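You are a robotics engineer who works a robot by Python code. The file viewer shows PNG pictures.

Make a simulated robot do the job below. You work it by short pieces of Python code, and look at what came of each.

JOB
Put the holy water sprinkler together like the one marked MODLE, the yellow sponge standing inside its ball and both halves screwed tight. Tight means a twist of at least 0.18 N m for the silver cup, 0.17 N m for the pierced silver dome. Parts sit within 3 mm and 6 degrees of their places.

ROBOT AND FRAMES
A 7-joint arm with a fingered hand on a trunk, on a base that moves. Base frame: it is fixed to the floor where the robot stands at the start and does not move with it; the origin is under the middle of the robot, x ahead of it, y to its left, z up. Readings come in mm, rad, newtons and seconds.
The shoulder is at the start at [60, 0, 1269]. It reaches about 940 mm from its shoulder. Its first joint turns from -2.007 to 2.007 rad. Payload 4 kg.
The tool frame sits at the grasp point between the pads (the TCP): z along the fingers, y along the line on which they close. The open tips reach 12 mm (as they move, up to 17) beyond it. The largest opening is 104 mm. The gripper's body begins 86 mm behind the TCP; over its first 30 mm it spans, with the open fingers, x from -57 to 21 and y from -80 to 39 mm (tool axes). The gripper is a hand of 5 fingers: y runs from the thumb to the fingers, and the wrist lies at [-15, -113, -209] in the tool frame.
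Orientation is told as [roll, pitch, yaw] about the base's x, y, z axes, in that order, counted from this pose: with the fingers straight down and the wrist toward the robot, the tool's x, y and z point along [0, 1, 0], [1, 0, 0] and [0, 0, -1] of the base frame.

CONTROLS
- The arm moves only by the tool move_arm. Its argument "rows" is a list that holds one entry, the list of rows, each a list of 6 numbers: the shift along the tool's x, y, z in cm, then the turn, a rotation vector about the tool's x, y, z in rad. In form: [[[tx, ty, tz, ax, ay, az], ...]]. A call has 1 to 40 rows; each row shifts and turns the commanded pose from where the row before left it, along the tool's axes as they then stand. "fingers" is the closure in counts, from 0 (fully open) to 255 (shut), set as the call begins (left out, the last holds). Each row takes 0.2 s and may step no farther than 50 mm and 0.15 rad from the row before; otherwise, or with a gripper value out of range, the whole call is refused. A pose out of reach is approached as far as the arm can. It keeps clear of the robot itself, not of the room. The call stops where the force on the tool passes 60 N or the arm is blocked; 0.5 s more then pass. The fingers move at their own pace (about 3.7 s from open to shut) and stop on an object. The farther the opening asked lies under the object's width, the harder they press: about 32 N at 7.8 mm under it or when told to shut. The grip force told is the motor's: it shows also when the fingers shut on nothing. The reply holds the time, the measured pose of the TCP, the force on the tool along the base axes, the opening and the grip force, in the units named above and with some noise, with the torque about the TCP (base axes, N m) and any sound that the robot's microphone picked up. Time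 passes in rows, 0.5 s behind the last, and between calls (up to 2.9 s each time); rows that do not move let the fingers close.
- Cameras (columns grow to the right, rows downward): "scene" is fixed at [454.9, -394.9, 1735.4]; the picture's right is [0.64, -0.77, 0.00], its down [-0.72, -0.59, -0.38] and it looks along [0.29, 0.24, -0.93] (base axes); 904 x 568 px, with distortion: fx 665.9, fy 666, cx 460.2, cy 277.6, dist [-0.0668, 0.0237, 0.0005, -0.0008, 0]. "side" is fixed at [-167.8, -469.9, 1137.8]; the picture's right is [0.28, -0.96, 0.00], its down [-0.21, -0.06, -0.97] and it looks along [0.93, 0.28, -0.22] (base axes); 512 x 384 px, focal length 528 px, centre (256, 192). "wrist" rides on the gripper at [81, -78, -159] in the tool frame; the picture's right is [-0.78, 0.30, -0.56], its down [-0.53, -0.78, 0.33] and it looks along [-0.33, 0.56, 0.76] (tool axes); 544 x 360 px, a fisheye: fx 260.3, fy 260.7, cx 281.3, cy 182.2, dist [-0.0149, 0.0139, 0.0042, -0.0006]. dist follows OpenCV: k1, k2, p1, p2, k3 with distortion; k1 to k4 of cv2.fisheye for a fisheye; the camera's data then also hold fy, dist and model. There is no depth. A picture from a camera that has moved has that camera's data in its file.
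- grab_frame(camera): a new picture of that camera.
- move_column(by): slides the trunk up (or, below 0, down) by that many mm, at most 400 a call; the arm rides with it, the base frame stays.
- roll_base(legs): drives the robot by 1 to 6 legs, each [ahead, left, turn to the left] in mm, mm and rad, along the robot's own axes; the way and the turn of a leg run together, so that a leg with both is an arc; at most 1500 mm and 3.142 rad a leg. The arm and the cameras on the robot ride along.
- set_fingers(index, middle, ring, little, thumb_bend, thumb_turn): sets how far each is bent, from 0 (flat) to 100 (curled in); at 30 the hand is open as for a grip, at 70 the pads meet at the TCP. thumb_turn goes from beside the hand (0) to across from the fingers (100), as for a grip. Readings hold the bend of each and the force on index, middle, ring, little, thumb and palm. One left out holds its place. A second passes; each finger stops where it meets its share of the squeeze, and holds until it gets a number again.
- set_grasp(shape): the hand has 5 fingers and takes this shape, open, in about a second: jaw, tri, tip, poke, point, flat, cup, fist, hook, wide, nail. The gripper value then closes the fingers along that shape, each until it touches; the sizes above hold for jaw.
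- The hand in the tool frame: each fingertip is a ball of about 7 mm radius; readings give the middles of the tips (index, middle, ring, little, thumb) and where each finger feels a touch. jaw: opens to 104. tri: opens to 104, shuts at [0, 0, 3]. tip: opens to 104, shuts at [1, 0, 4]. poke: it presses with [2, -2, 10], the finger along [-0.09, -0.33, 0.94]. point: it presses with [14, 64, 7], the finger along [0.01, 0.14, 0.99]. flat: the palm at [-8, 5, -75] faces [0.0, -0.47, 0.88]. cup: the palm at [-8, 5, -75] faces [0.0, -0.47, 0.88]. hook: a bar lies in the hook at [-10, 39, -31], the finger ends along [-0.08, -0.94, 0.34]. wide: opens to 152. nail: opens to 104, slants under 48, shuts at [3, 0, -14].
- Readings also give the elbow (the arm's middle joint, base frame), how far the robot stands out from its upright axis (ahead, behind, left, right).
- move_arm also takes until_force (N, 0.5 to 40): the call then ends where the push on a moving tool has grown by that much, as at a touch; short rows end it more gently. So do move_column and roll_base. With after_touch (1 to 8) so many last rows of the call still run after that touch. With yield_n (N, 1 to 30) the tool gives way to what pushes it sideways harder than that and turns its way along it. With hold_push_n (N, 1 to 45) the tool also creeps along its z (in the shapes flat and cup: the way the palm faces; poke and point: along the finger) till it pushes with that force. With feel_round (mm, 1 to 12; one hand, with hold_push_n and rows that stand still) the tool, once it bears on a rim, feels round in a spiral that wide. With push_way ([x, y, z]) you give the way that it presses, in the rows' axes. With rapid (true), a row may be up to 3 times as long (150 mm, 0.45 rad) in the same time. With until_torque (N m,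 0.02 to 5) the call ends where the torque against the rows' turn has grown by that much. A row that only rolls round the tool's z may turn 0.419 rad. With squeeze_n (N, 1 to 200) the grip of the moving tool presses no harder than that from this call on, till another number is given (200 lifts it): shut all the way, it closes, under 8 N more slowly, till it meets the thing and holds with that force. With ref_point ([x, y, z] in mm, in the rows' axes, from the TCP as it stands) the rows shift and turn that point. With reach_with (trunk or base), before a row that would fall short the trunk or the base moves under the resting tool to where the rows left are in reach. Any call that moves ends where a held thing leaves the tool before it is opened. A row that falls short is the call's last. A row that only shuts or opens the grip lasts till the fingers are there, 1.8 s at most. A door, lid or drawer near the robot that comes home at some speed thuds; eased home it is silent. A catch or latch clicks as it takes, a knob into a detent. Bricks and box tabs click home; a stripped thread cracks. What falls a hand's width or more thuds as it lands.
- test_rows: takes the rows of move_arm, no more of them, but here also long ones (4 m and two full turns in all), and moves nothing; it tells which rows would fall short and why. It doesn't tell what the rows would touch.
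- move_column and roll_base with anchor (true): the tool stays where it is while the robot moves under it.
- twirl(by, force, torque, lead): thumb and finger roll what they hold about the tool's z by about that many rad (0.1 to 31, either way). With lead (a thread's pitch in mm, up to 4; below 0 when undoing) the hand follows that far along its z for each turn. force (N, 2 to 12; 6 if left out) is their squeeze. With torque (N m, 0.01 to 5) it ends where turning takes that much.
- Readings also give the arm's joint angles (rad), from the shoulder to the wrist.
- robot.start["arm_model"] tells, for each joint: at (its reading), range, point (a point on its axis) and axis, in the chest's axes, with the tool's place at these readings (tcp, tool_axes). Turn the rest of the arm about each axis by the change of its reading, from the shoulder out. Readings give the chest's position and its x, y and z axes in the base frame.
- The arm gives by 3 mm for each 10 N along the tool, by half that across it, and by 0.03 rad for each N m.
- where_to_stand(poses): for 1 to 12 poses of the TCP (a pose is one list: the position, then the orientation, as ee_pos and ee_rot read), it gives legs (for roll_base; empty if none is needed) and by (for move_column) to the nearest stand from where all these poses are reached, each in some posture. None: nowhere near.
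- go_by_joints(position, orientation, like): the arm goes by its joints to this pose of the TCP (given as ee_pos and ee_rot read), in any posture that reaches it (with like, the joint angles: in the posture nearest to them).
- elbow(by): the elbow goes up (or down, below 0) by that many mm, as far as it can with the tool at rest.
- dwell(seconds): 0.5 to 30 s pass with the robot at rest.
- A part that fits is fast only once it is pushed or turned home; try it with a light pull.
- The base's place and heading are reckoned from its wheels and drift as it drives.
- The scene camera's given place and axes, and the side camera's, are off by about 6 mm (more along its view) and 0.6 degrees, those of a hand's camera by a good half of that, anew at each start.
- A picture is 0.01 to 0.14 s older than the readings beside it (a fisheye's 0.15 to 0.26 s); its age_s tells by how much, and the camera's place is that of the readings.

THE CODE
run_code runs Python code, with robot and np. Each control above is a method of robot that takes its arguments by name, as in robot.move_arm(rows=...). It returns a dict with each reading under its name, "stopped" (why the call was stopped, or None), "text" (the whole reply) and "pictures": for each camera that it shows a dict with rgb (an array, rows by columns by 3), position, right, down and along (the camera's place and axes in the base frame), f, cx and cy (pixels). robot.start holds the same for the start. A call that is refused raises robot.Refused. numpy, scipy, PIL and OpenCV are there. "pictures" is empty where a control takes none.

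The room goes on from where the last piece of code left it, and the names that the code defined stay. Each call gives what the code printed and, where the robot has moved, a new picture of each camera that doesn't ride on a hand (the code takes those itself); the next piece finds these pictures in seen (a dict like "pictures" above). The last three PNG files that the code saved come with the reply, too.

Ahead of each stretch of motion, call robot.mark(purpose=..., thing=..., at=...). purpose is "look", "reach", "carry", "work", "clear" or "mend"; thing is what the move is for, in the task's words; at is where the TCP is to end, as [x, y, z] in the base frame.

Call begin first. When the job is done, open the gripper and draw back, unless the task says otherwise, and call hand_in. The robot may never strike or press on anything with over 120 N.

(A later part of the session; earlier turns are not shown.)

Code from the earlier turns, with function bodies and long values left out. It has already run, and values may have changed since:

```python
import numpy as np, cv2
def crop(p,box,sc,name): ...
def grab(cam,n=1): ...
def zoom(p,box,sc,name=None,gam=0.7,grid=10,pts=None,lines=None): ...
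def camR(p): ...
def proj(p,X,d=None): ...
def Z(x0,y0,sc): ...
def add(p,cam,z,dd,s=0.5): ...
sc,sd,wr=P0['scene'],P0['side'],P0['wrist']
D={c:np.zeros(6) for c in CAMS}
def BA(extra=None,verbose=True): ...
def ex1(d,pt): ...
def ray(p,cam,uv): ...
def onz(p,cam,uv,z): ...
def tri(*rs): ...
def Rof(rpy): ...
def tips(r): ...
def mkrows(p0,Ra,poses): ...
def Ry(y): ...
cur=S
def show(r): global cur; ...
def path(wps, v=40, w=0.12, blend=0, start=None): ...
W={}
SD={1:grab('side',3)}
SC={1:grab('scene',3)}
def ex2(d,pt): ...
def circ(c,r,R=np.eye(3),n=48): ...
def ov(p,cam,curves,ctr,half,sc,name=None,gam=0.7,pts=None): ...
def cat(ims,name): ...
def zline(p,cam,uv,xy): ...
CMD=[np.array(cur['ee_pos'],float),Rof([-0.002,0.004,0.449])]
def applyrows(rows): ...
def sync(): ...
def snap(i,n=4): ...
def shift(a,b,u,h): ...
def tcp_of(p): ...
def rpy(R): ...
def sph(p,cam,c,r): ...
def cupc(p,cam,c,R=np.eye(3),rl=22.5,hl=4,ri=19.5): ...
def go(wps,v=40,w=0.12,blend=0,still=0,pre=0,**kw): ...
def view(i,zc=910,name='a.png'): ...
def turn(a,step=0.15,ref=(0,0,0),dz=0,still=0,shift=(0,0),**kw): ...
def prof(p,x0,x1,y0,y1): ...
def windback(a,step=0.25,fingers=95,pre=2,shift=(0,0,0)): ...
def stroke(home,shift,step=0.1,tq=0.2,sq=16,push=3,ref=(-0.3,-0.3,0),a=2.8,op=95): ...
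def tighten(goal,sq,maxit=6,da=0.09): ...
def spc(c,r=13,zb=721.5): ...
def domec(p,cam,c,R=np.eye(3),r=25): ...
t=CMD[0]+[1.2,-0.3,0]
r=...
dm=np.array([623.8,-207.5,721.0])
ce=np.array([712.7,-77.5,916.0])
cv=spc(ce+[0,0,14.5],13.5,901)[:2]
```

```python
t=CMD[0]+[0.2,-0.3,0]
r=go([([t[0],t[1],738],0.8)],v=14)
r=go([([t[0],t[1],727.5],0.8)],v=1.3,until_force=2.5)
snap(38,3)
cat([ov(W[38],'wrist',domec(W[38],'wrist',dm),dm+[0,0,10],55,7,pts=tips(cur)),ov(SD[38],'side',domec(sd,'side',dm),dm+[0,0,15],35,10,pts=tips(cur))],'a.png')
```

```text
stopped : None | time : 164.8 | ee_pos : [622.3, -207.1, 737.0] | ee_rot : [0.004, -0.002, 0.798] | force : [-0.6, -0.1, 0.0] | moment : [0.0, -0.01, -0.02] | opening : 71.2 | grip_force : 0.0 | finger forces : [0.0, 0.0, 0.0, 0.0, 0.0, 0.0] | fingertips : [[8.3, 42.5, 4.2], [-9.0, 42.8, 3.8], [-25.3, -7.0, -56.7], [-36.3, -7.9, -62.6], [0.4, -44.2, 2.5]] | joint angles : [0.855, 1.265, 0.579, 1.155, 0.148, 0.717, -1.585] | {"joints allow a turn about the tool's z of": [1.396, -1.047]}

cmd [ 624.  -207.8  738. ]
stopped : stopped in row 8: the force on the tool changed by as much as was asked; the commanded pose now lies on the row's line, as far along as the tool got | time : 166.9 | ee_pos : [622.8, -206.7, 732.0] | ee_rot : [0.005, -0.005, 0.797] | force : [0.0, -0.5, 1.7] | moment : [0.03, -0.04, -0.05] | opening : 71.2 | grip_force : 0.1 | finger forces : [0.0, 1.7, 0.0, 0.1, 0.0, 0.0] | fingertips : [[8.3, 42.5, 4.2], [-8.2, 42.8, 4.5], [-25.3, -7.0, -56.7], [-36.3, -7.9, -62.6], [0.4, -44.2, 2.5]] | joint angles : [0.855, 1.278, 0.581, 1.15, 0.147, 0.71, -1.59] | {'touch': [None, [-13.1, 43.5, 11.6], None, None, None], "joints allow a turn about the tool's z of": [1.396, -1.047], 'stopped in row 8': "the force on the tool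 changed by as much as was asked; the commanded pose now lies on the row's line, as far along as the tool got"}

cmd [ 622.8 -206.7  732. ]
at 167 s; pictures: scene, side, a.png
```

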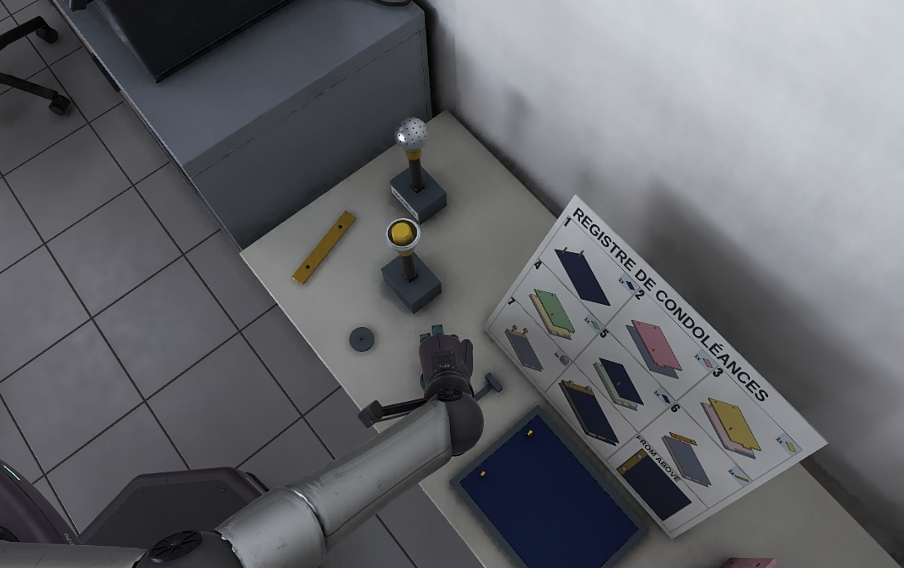

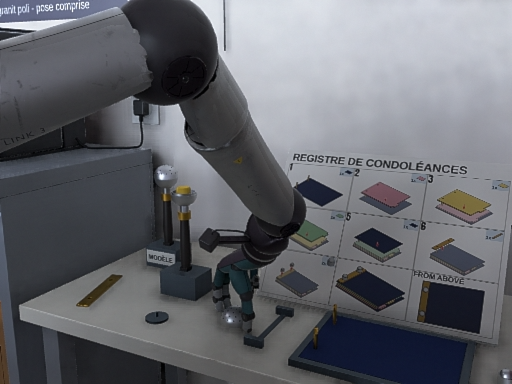

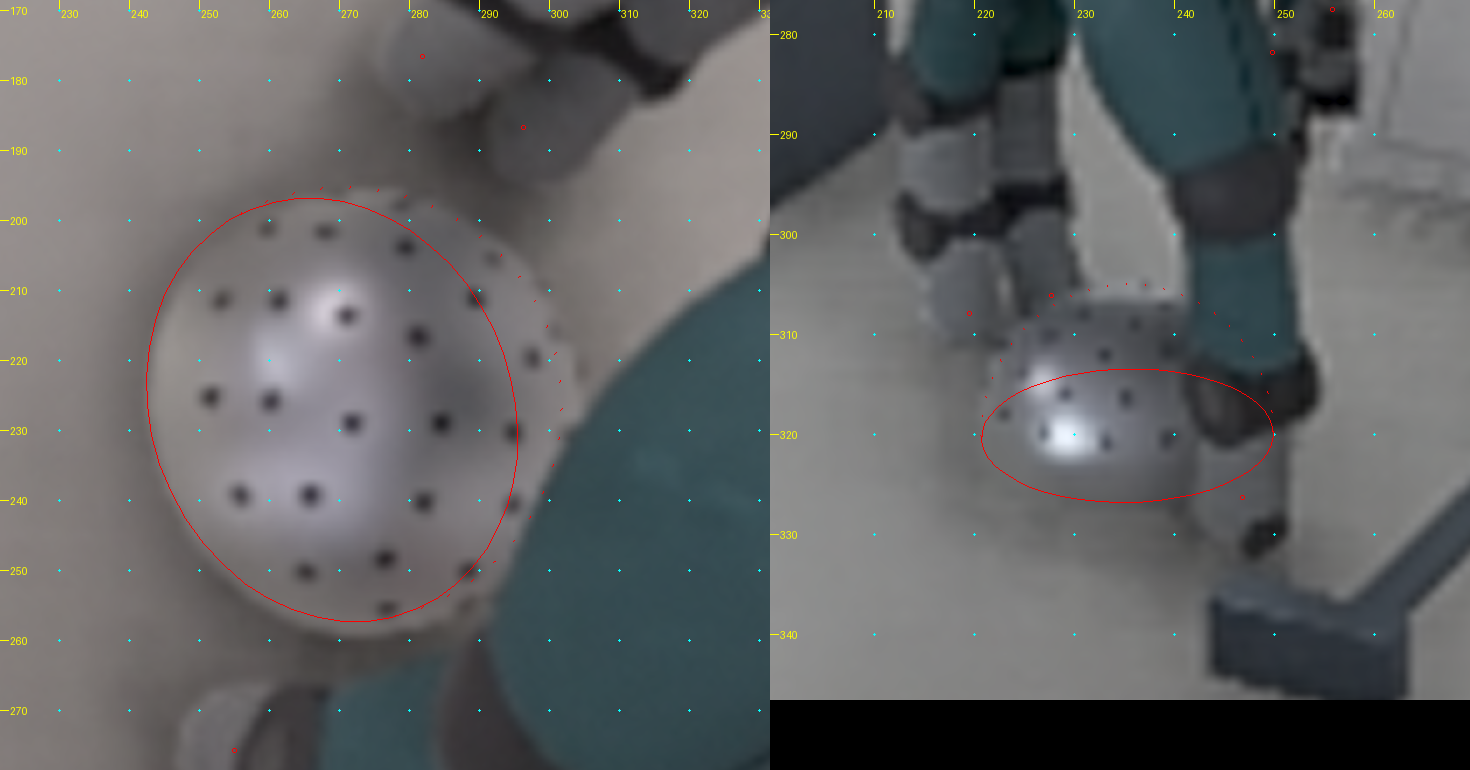

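```python
r=go([],still=2,fingers=255,squeeze_n=7)
snap(39,3)
cat([ov(W[39],'wrist',domec(W[39],'wrist',dm),dm+[0,0,10],55,7,pts=tips(cur)),ov(SD[39],'side',domec(sd,'side',dm),dm+[0,0,15],35,10,pts=tips(cur))],'a.png')
```

```text
stopped : None | time : 169.3 | ee_pos : [622.3, -207.7, 732.5] | ee_rot : [0.004, 0.0, 0.797] | force : [0.5, 1.1, 2.3] | moment : [-0.04, 0.06, 0.02] | opening : 40.8 | grip_force : 7.0 | finger forces : [3.5, 4.0, 0.1, 0.1, 8.1, 0.0] | fingertips : [[7.6, 26.4, 3.2], [-7.5, 26.9, 4.0], [-23.9, -7.6, -61.6], [-35.7, -7.0, -66.8], [0.0, -31.9, 2.9]] | joint angles : [0.853, 1.278, 0.578, 1.147, 0.145, 0.714, -1.588] | {'mean force': [0.06, 0.21, 2.35], 'touch': [[8.3, 20.4, 3.9], [-6.9, 22.8, 6.1], None, None, [0.6, -27.3, 4.7]], "joints allow a turn about the tool's z of": [1.396, -1.047]}

cmd [ 622.8 -206.7  732. ]
at 169 s; pictures: scene, side, a.png
```

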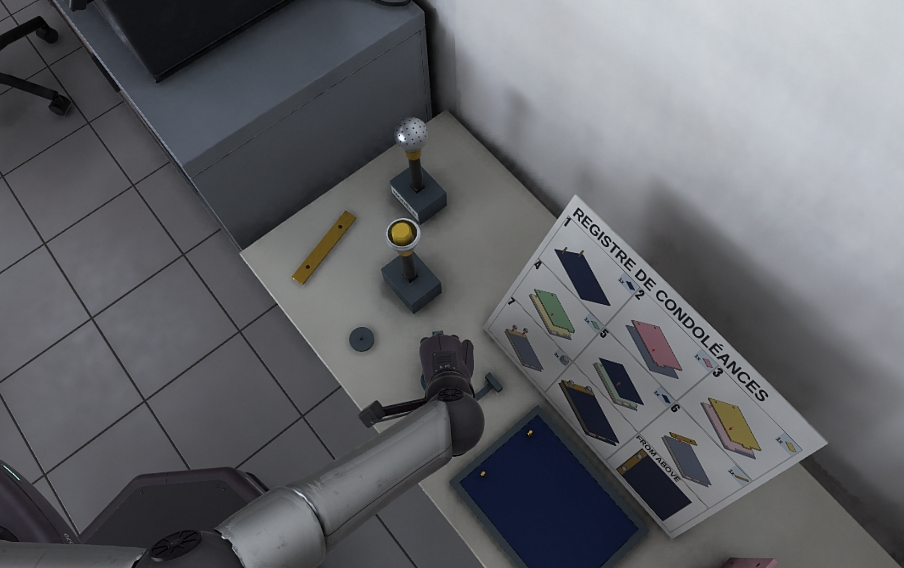

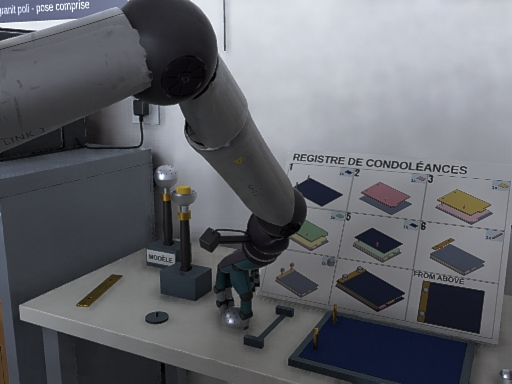

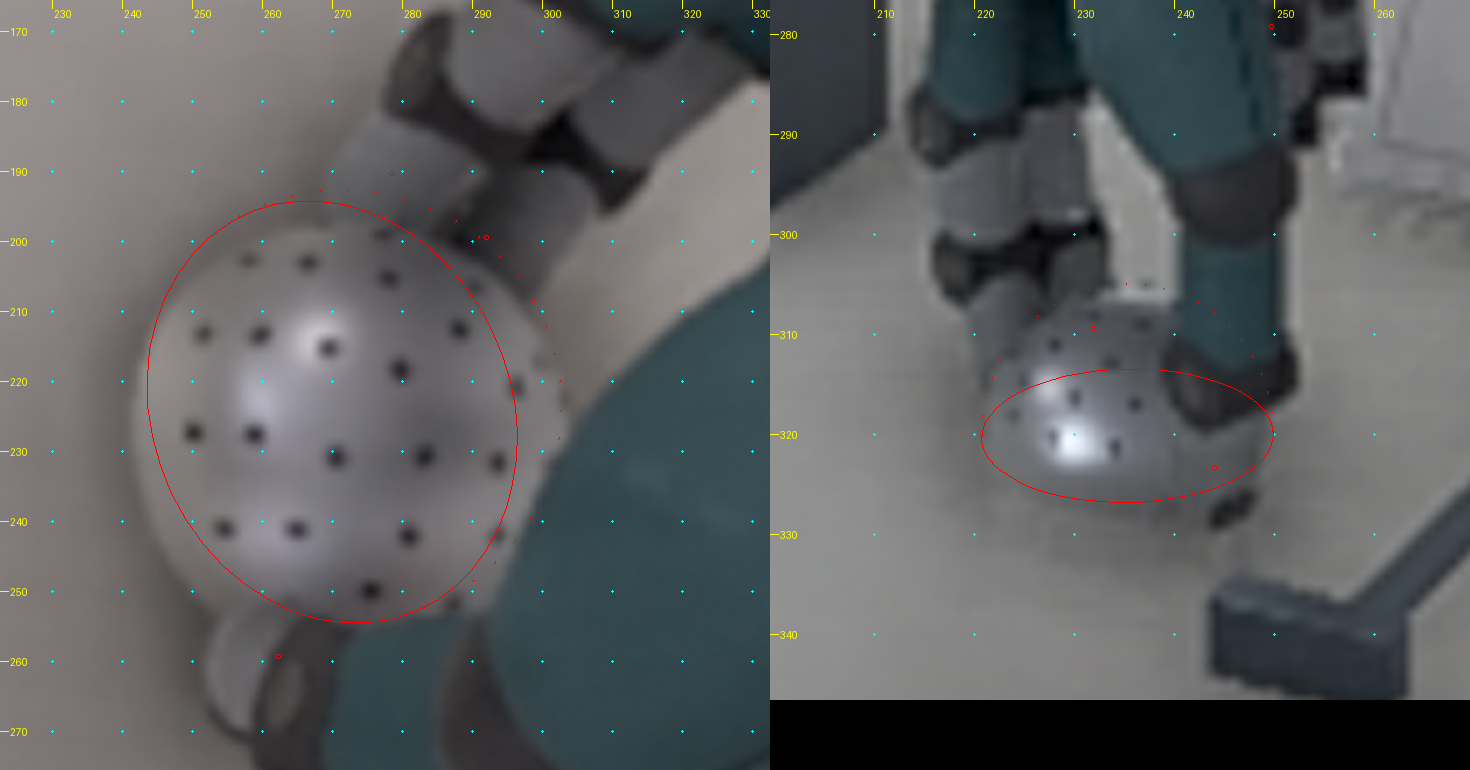

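```python
robot.mark(purpose='carry',thing='pierced silver dome',at=[713.8,-75.5,931])
r=go([(CMD[0]+[0,0,14],CMD[1])],v=5,squeeze_n=9,still=2)
snap(40,3)
def dots(p,box=(238,190,306,258)):
    g=p['f32'].mean(2); d=cv2.GaussianBlur(g,(0,0),2.2)-cv2.GaussianBlur(g,(0,0),0.9); d=d/cv2.GaussianBlur(g,(0,0),2.2)
    mx=cv2.dilate(d,np.ones((7,7))); out=[]
    for y,x in zip(*np.where((d==mx)&(d>0.09))):
        if box[0]<x<box[2] and box[1]<y<box[3]:
            dx=(d[y,x+1]-d[y,x-1])/2/(2*d[y,x]-d[y,x+1]-d[y,x-1]); dy=(d[y+1,x]-d[y-1,x])/2/(2*d[y,x]-d[y+1,x]-d[y-1,x])
            if np.hypot(x-271,y-227)<23: out.append((x+dx,y+dy))
    return np.array(out)
def dshift(a,b):
    A,B=dots(a),dots(b); dd=np.linalg.norm(A[:,None]-B[None],axis=2); j=dd.argmin(1); k=dd.min(1)<5
    return (B[j]-A)[k].mean(0).round(2),(B[j]-A)[k].std(0).round(2),int(k.sum())
print(dshift(W[39],W[40]))
cat([zoom(W[39],(225,178,315,268),6),zoom(W[40],(225,178,315,268),6),ov(SD[40],'side',[],dm+[0,0,25],27,8)],'a.png')
```

```text
stopped : None | time : 170.9 | ee_pos : [622.3, -207.0, 744.9] | ee_rot : [0.004, -0.002, 0.797] | force : [0.1, 0.7, 0.4] | moment : [0.06, 0.01, 0.0] | opening : 40.5 | grip_force : 9.1 | finger forces : [4.9, 4.0, 0.0, 0.0, 8.5, 0.0] | fingertips : [[8.5, 26.6, 3.6], [-8.7, 27.4, 3.1], [-26.0, -4.1, -66.2], [-36.6, -5.3, -70.6], [0.5, -31.0, 3.0]] | joint angles : [0.857, 1.25, 0.581, 1.161, 0.148, 0.724, -1.576] | {'mean force': [0.33, -0.68, -0.49], 'touch': [[8.1, 20.8, 5.0], [-5.4, 21.6, 4.7], None, None, [0.9, -26.2, 4.0]], "joints allow a turn about the tool's z of": [1.396, -1.222]}

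cmd [ 622.8 -206.7  746. ]
(array([-0.17, -0.85]), array([0.28, 0.3 ]), 11)
at 171 s; pictures: scene, side, a.png
```

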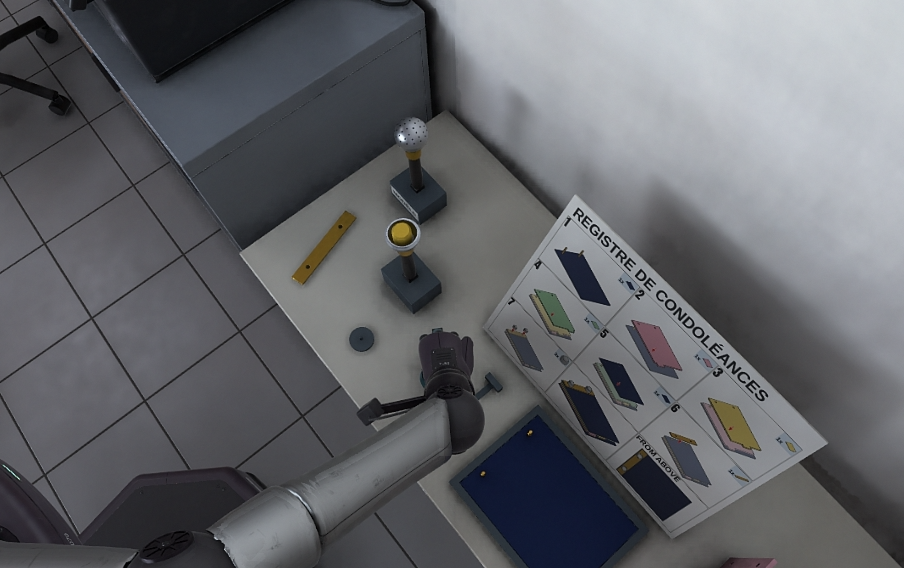

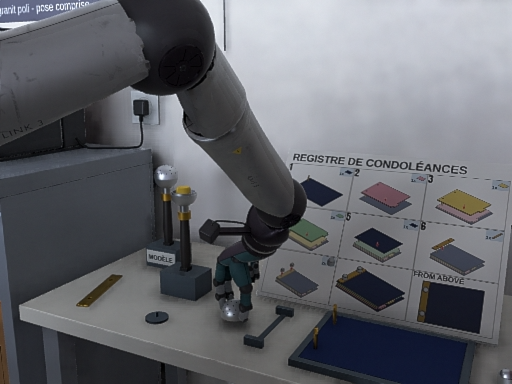

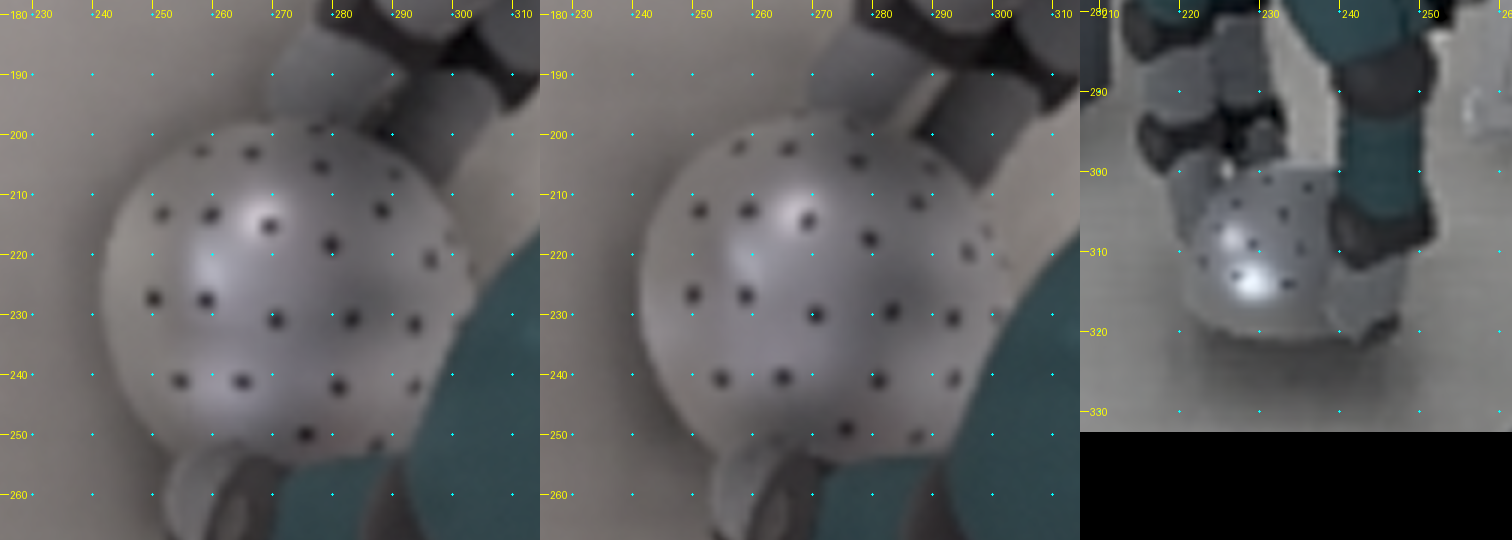

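```python
r=go([([628,-200,930],0.95),([690,-108,978],1.05),([713.0,-76.3,972],1.05),([713.0,-76.3,950],1.05)],v=28,blend=0.9,still=2)
snap(41,4)
print(dshift(W[40],W[41]))
t41,R41=tcp_of(W[41]); t41=t41+R41@np.array([0,1.1,0]); print(t41)
din=np.array([0.3,-2.0,12.0]); d41=t41+R41@din; print('dome',d41)
ce=np.array([712.7,-77.5,916.0])
cat([ov(p,cam,cupc(p,cam,ce)+domec(p,cam,d41),ce+[0,0,12],h,s_) for p,cam,h,s_ in [(W[41],'wrist',46,8),(SD[41],'side',26,14)]],'a.png')
cat([ov(p,cam,[],ce+[0,0,12],h,s_) for p,cam,h,s_ in [(W[41],'wrist',46,8),(SD[41],'side',26,14)]],'b.png')
```

```text
stopped : None | time : 174.4 | ee_pos : [714.0, -75.1, 947.9] | ee_rot : [0.004, 0.007, 1.05] | force : [0.4, -0.3, -0.5] | moment : [0.0, -0.01, -0.04] | opening : 40.6 | grip_force : 8.6 | finger forces : [5.1, 4.3, 0.1, 0.0, 8.4, 0.0] | fingertips : [[7.9, 26.8, 4.4], [-9.0, 25.6, 3.9], [-26.0, -4.1, -66.2], [-36.6, -5.3, -70.6], [0.5, -31.0, 3.0]] | joint angles : [0.52, 1.066, 0.616, 0.808, 0.089, 1.162, -1.321] | {'mean force': [0.12, -0.44, -0.96], 'touch': [[8.4, 21.2, 3.3], [-6.0, 22.2, 3.8], None, None, [-0.3, -26.5, 4.0]], "joints allow a turn about the tool's z of": [2.967, -0.524]}

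cmd [713.  -76.3 950. ]
(array([0.14, 0.87]), array([0.26, 0.25]), 11)
[716.07036734 -76.18657307 948.3575622 ]
dome [714.76240133 -77.84230989 936.37266502]
at 174 s; pictures: scene, side, a.png, b.png
```

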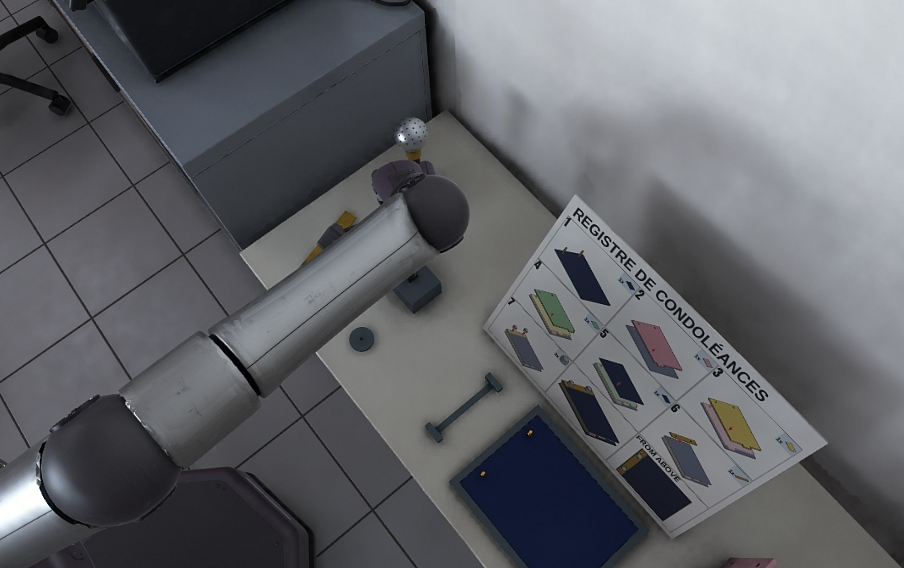

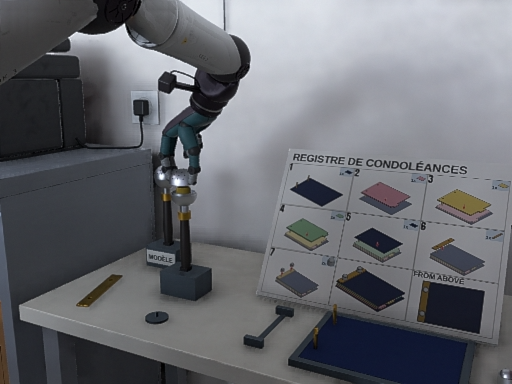

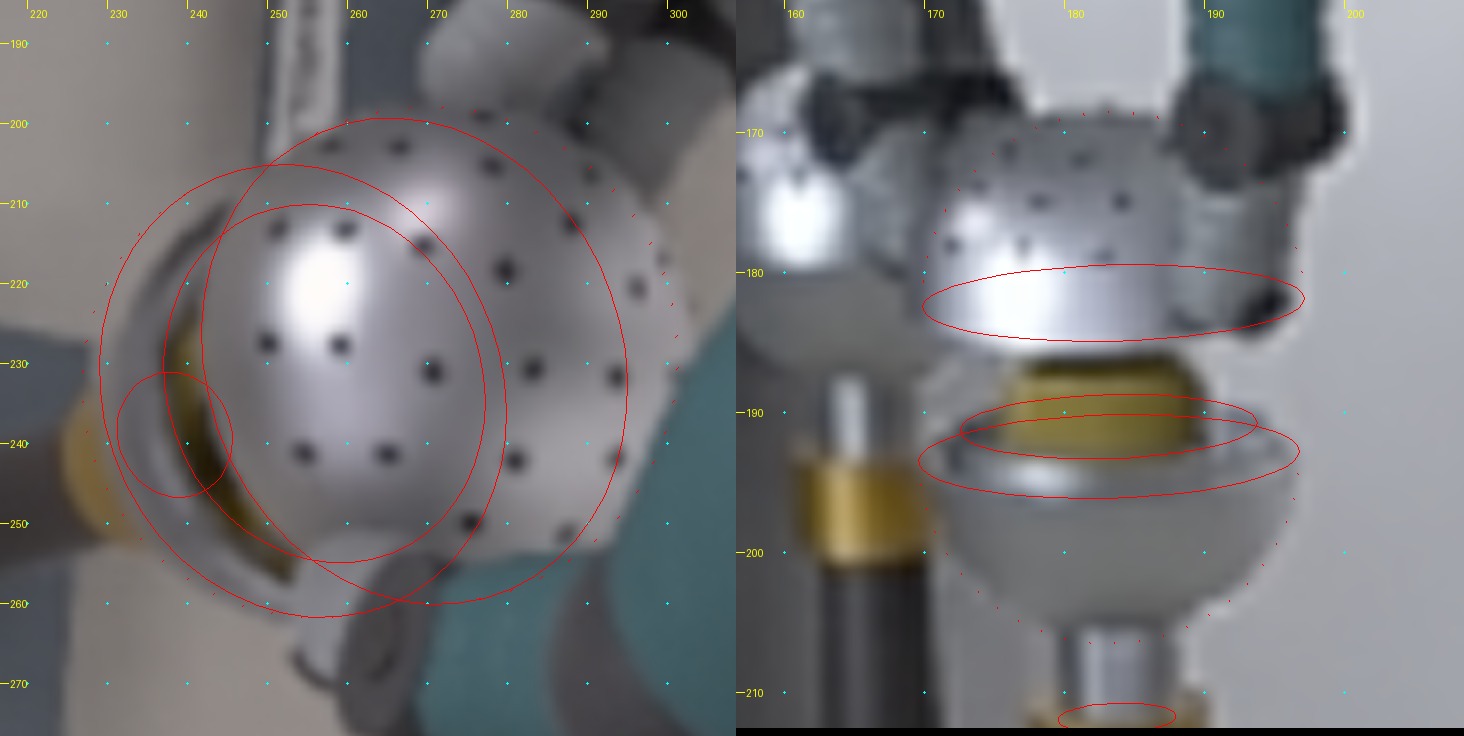

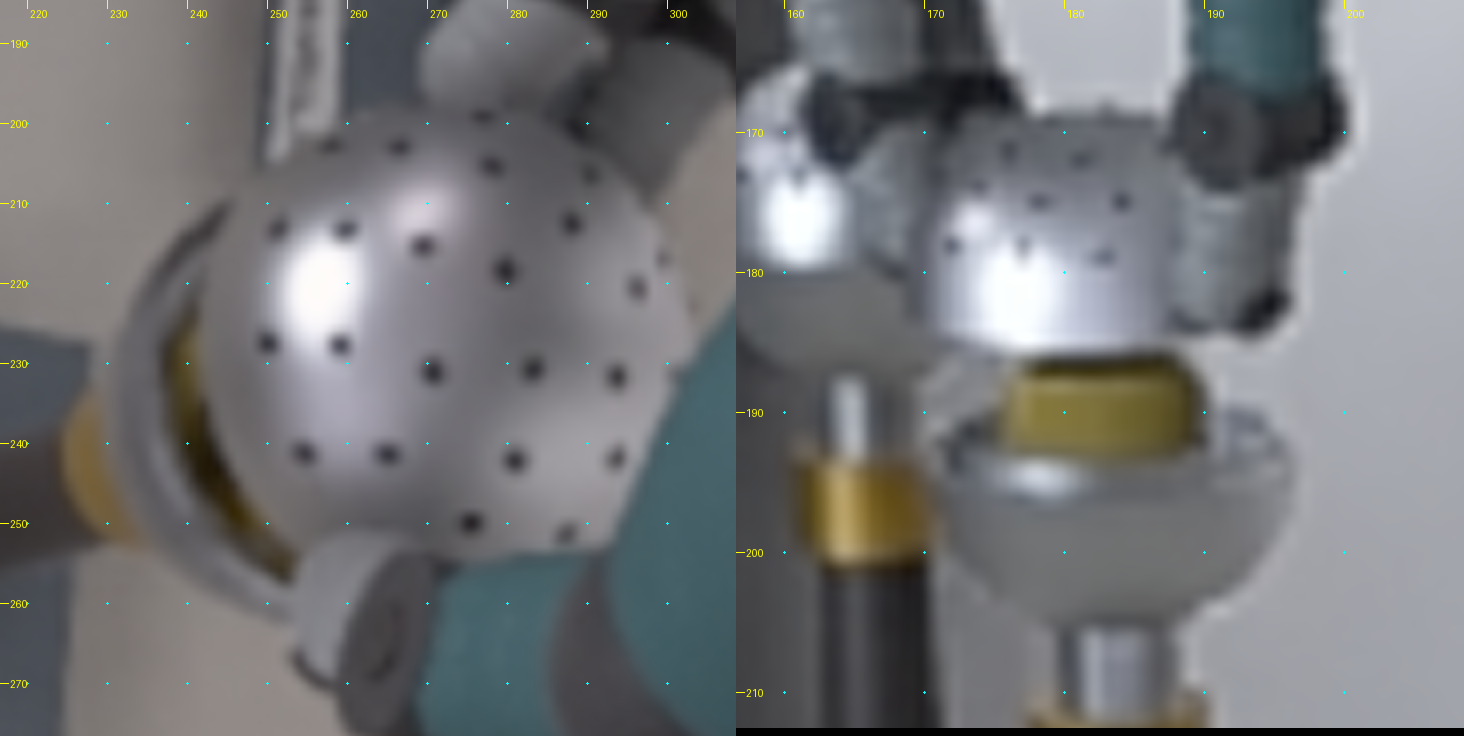

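```python
t=CMD[0]+[-1.7,-2.1,0]
r=go([(t+[0,0,-3],1.05),(t+[0,0,-12.5],1.05)],v=4,still=2)
snap(42,4)
t42,R42=tcp_of(W[42]); t42=t42+R42@np.array([0,1.1,0]); d42=t42+R42@din; print('dome',d42)
cat([ov(p,cam,cupc(p,cam,ce)+domec(p,cam,d42),ce+[0,0,6],h,s_) for p,cam,h,s_ in [(W[42],'wrist',46,8),(SD[42],'side',26,14)]],'a.png')
cat([ov(p,cam,[],ce+[0,0,6],h,s_) for p,cam,h,s_ in [(W[42],'wrist',46,8),(SD[42],'side',26,14)]],'b.png')
```

```text
stopped : None | time : 175.9 | ee_pos : [712.3, -77.5, 934.7] | ee_rot : [0.004, 0.007, 1.05] | force : [-0.1, -0.8, 0.0] | moment : [0.0, 0.0, -0.01] | opening : 40.6 | grip_force : 8.5 | finger forces : [5.1, 4.3, 0.0, 0.1, 8.3, 0.0] | fingertips : [[7.9, 26.8, 4.4], [-9.0, 25.6, 3.9], [-26.0, -4.1, -66.2], [-36.6, -5.3, -70.6], [0.5, -31.0, 3.0]] | joint angles : [0.531, 1.075, 0.616, 0.833, 0.091, 1.138, -1.337] | {'mean force': [-0.26, -0.31, -0.57], 'touch': [[8.6, 21.2, 3.8], [-6.4, 21.7, 4.3], None, None, [0.0, -26.8, 3.2]], "joints allow a turn about the tool's z of": [2.967, -0.524]}

cmd [711.3 -78.4 937.5]
dome [712.39416351 -80.07617365 924.35373766]
at 176 s; pictures: scene, side, a.png, b.png
```

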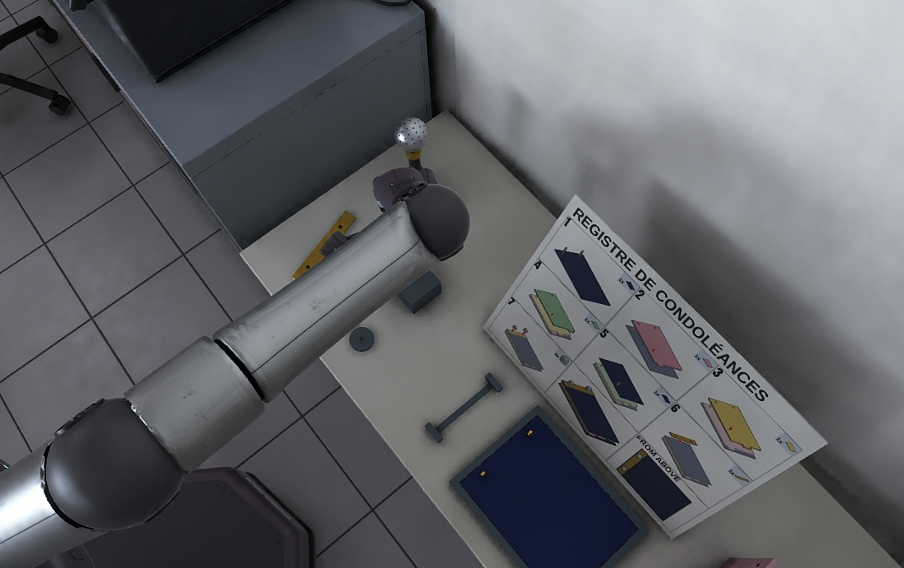

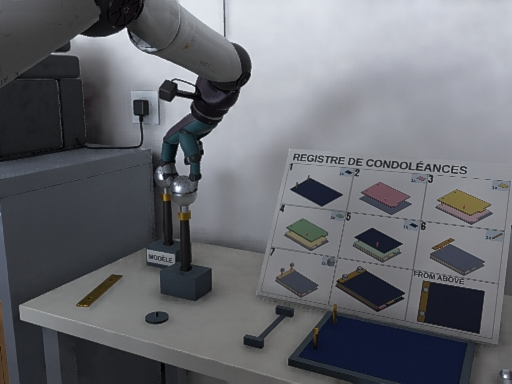

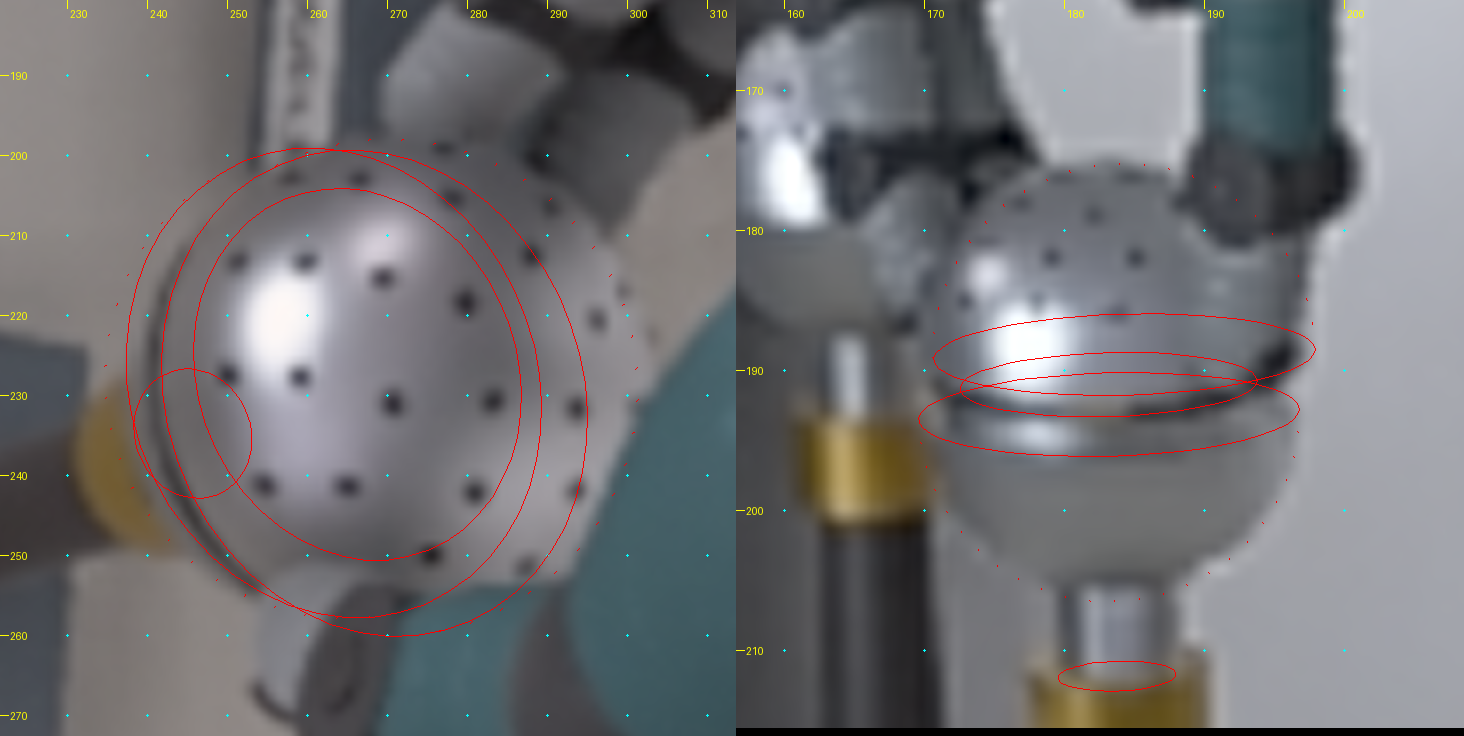

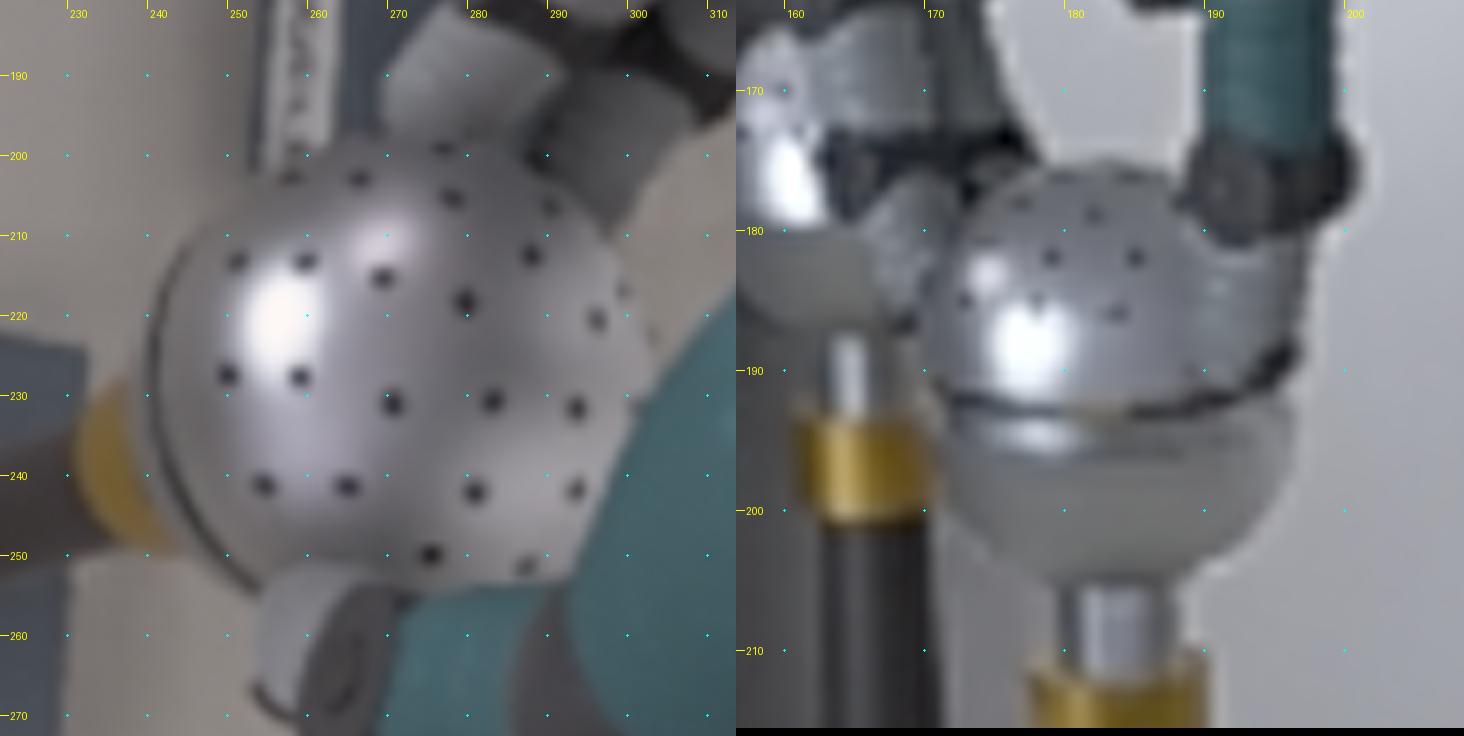

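```python
r=go([(CMD[0]+[0.1,-0.2,-8],1.05)],v=1.0,until_force=4)
snap(43,3); view(43); print(dshift(W[42],W[43]))
```

```text
stopped : stopped in row 10: the force on the tool changed by as much as was asked; the commanded pose now lies on the row's line, as far along as the tool got | time : 178.5 | ee_pos : [711.9, -76.4, 931.4] | ee_rot : [0.004, 0.007, 1.05] | force : [0.4, 0.2, 1.8] | moment : [0.0, 0.01, -0.02] | opening : 41.0 | grip_force : 8.5 | finger forces : [5.2, 4.9, 0.1, 0.1, 9.4, 0.1] | fingertips : [[7.9, 26.8, 4.4], [-9.0, 25.6, 3.9], [-26.0, -4.1, -66.2], [-36.6, -5.3, -70.6], [-1.7, -31.2, 3.4]] | joint angles : [0.531, 1.082, 0.616, 0.838, 0.089, 1.129, -1.342] | {'touch': [[8.3, 20.9, 4.4], [-5.6, 22.8, 4.5], None, None, [0.8, -25.4, 4.2]], "joints allow a turn about the tool's z of": [3.142, -0.524], 'stopped in row 10': "the force on the tool changed by as much as was asked; the commanded pose now lies on the row's line, as far along as the tool got"}

cmd [711.9 -76.4 931.4]
(array([0.6 , 0.51]), array([0.24, 0.2 ]), 11)
at 178 s; pictures: scene, side, a.png
```

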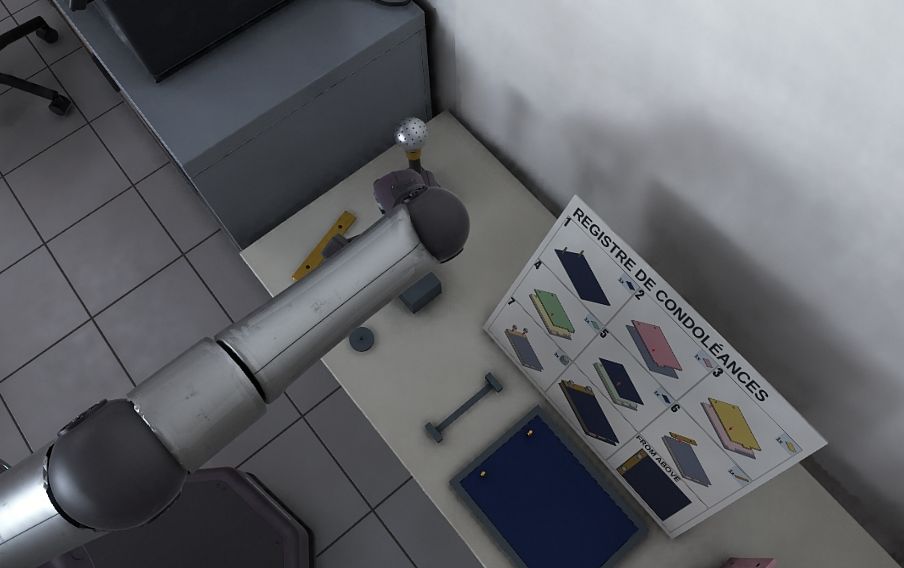

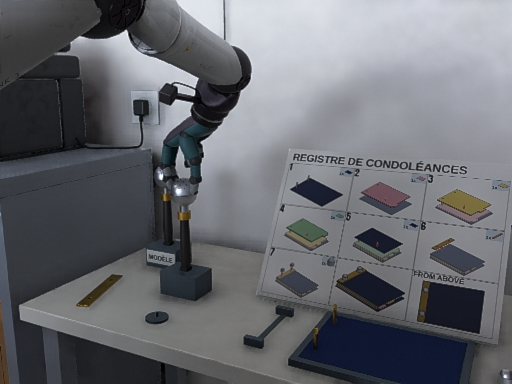

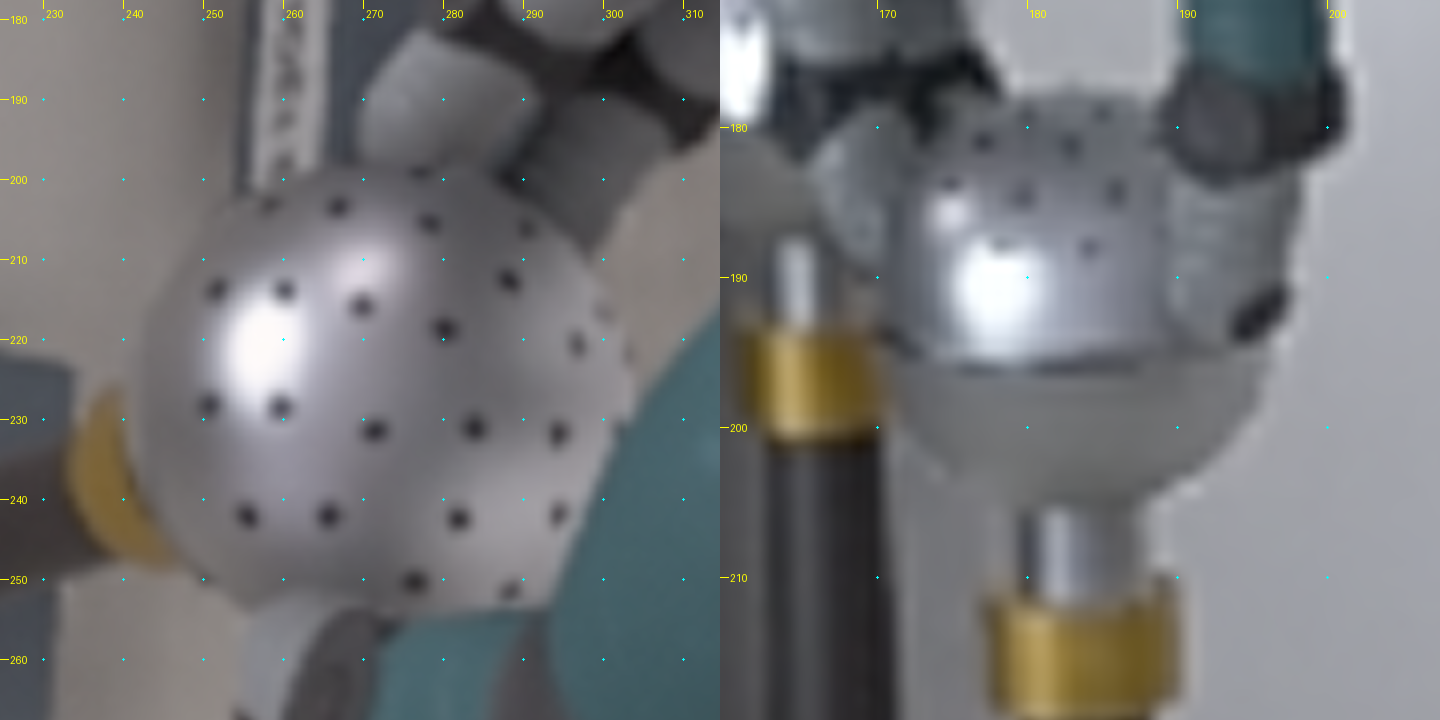

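```python
robot.mark(purpose='work',thing='pierced silver dome',at=[712.8,-77.3,928])
r=turn(2.8,0.1,ref=(0.0,-2.2,0),hold_push_n=3.5,until_torque=0.15,still=1,squeeze_n=12)
print(r['text'])
snap(44,3); view(44); print(dshift(W[43],W[44]))
```

```text
stopped : None | time : 184.9 | ee_pos : [710.5, -79.8, 930.1] | ee_rot : [0.005, -0.003, -1.747] | force : [1.3, -0.2, 1.9] | moment : [0.07, -0.04, 0.03] | opening : 40.4 | grip_force : 11.8 | finger forces : [6.6, 5.5, 0.0, 0.1, 12.8, 0.1] | fingertips : [[9.2, 25.5, 3.7], [-7.9, 25.9, 3.5], [-26.0, -4.1, -66.2], [-36.6, -5.3, -70.6], [0.1, -31.0, 2.2]] | joint angles : [-0.319, 1.213, -0.89, 0.693, 0.171, 1.464, 1.62] | {'touch': [[8.4, 21.3, 4.4], [-5.3, 22.1, 4.3], None, None, [0.5, -25.3, 3.5]], "joints allow a turn about the tool's z of": [0.349, -3.316]}

time: 184.9
ee_pos: [710.5, -79.8, 930.1]
ee_rot: [0.005, -0.003, -1.747]
force: [1.3, -0.2, 1.9]
moment: [0.07, -0.04, 0.03]
opening: 40.4
grip_force: 11.8
shape: tri
bend: [55.0, 55.0, 100.0, 100.0, 55.0, 100.0]
finger forces: [6.6, 5.5, 0.0, 0.1, 12.8, 0.1]
fingertips: [[9.2, 25.5, 3.7], [-7.9, 25.9, 3.5], [-26.0, -4.1, -66.2], [-36.6, -5.3, -70.6], [0.1, -31.0, 2.2]]
touch: [[8.4, 21.3, 4.4], [-5.3, 22.1, 4.3], -, -, [0.5, -25.3, 3.5]]
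joint angles: [-0.319, 1.213, -0.89, 0.693, 0.171, 1.464, 1.62]
elbow: [373.3, 105.3, 1180.8]
joints allow a turn about the tool's z of: [0.349, -3.316]
trunk travel left (down, up): [-635.0, 355.0]
robot x, y, heading: [-0.7, -2.1, 0.001]
stands out: [760.0, 276.0, 276.0, 276.0]
chest position: [1.8, 0.5, 1055.1]
chest axes: [[1.0, 0.0, -0.0021], [0.0, 1.0, -0.001], [0.0021, 0.001, 1.0]]
(array([ 0.26, -1.24]), array([0.16, 0.21]), 10)
at 185 s; pictures: scene, side, a.png
```

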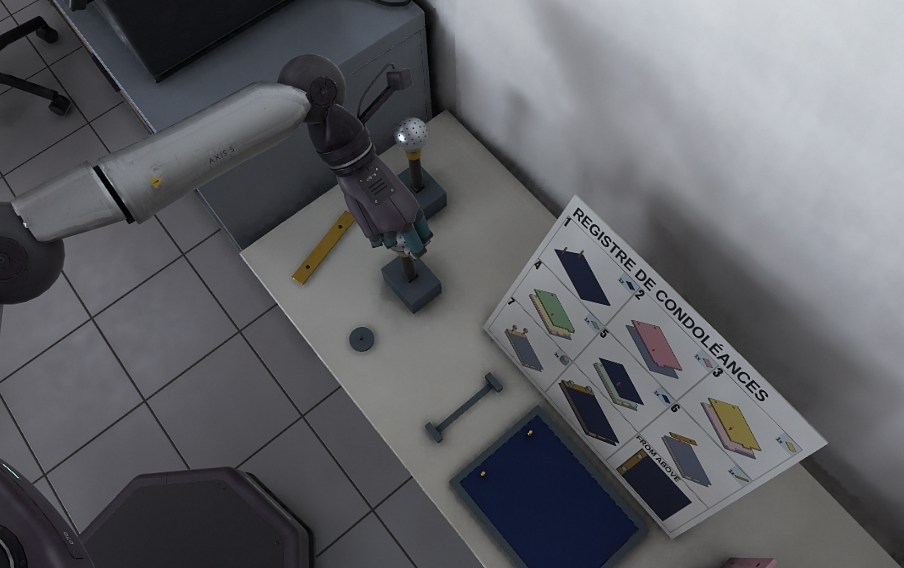

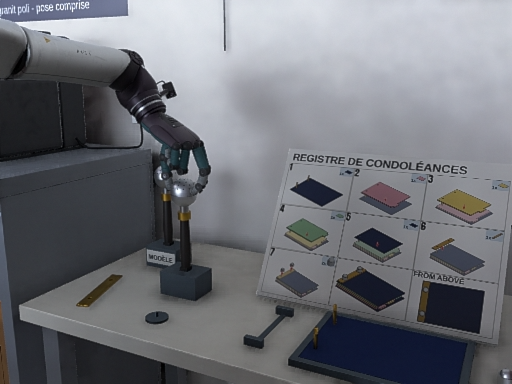

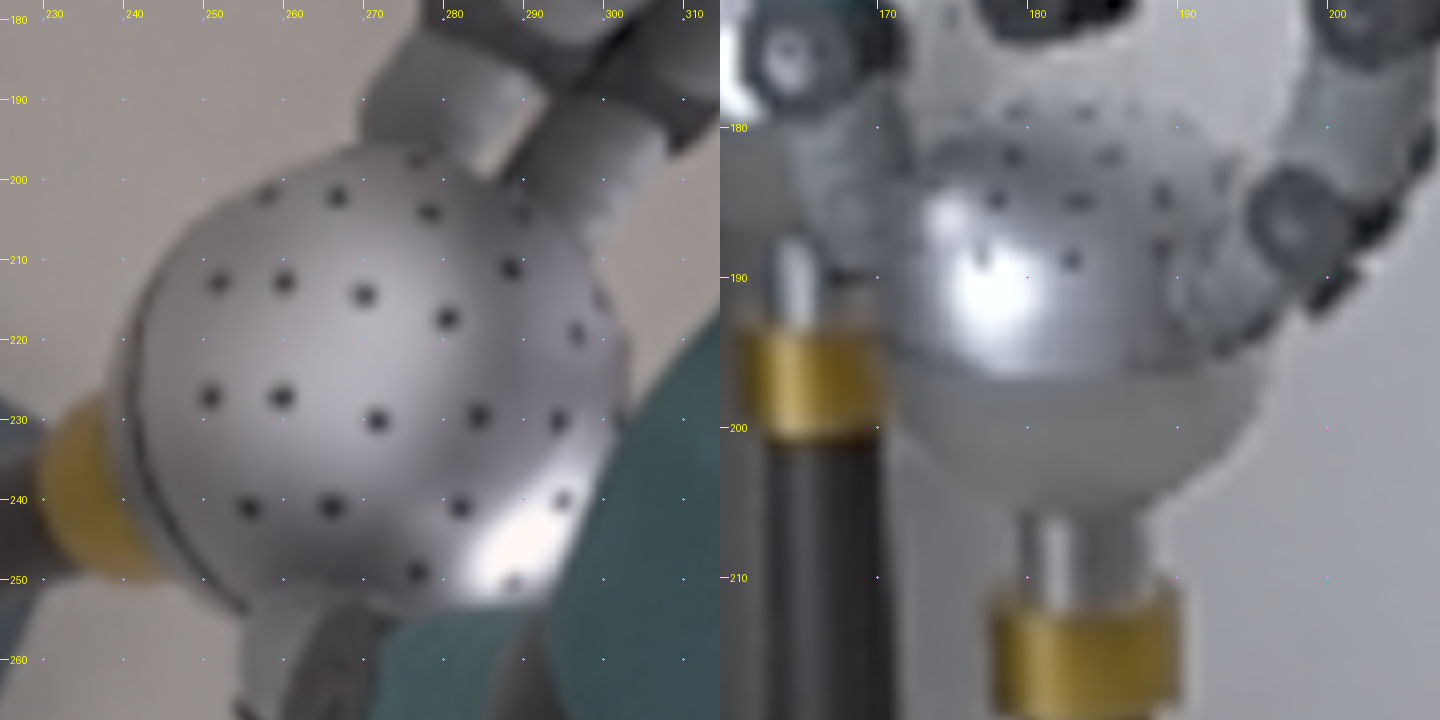

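```python
def inhand(i,din,gap=2,name=None):
    t,R=tcp_of(W[i]); t=t+R@np.array([0,1.1,0]); d=t+R@np.array(din); c=d-[0,0,gap]
    S_=sph(W[i],'wrist',c,24.7); S_=S_[(S_-c)[:,2]<0]
    cv=domec(W[i],'wrist',d)+[np.array([a,a+.2]) for a in S_]+[circ(c-[0,0,48],12.2)]
    return zoom(W[i],(222,185,310,265),8,lines=[proj(W[i],q,D['wrist']) for q in cv])
cat([inhand(43,[0,-2,12]),inhand(44,[0,-1,12])],'a.png')
cat([zoom(SD[i],(163,170,203,225),9,grid=0) for i in [37,42,43,44]],'b.png')
cat([zoom(SC[i],(375,205,440,290),7,grid=0) for i in [37,44]],'c.png')
```

```text
at 185 s; pictures: a.png, b.png, c.png
```

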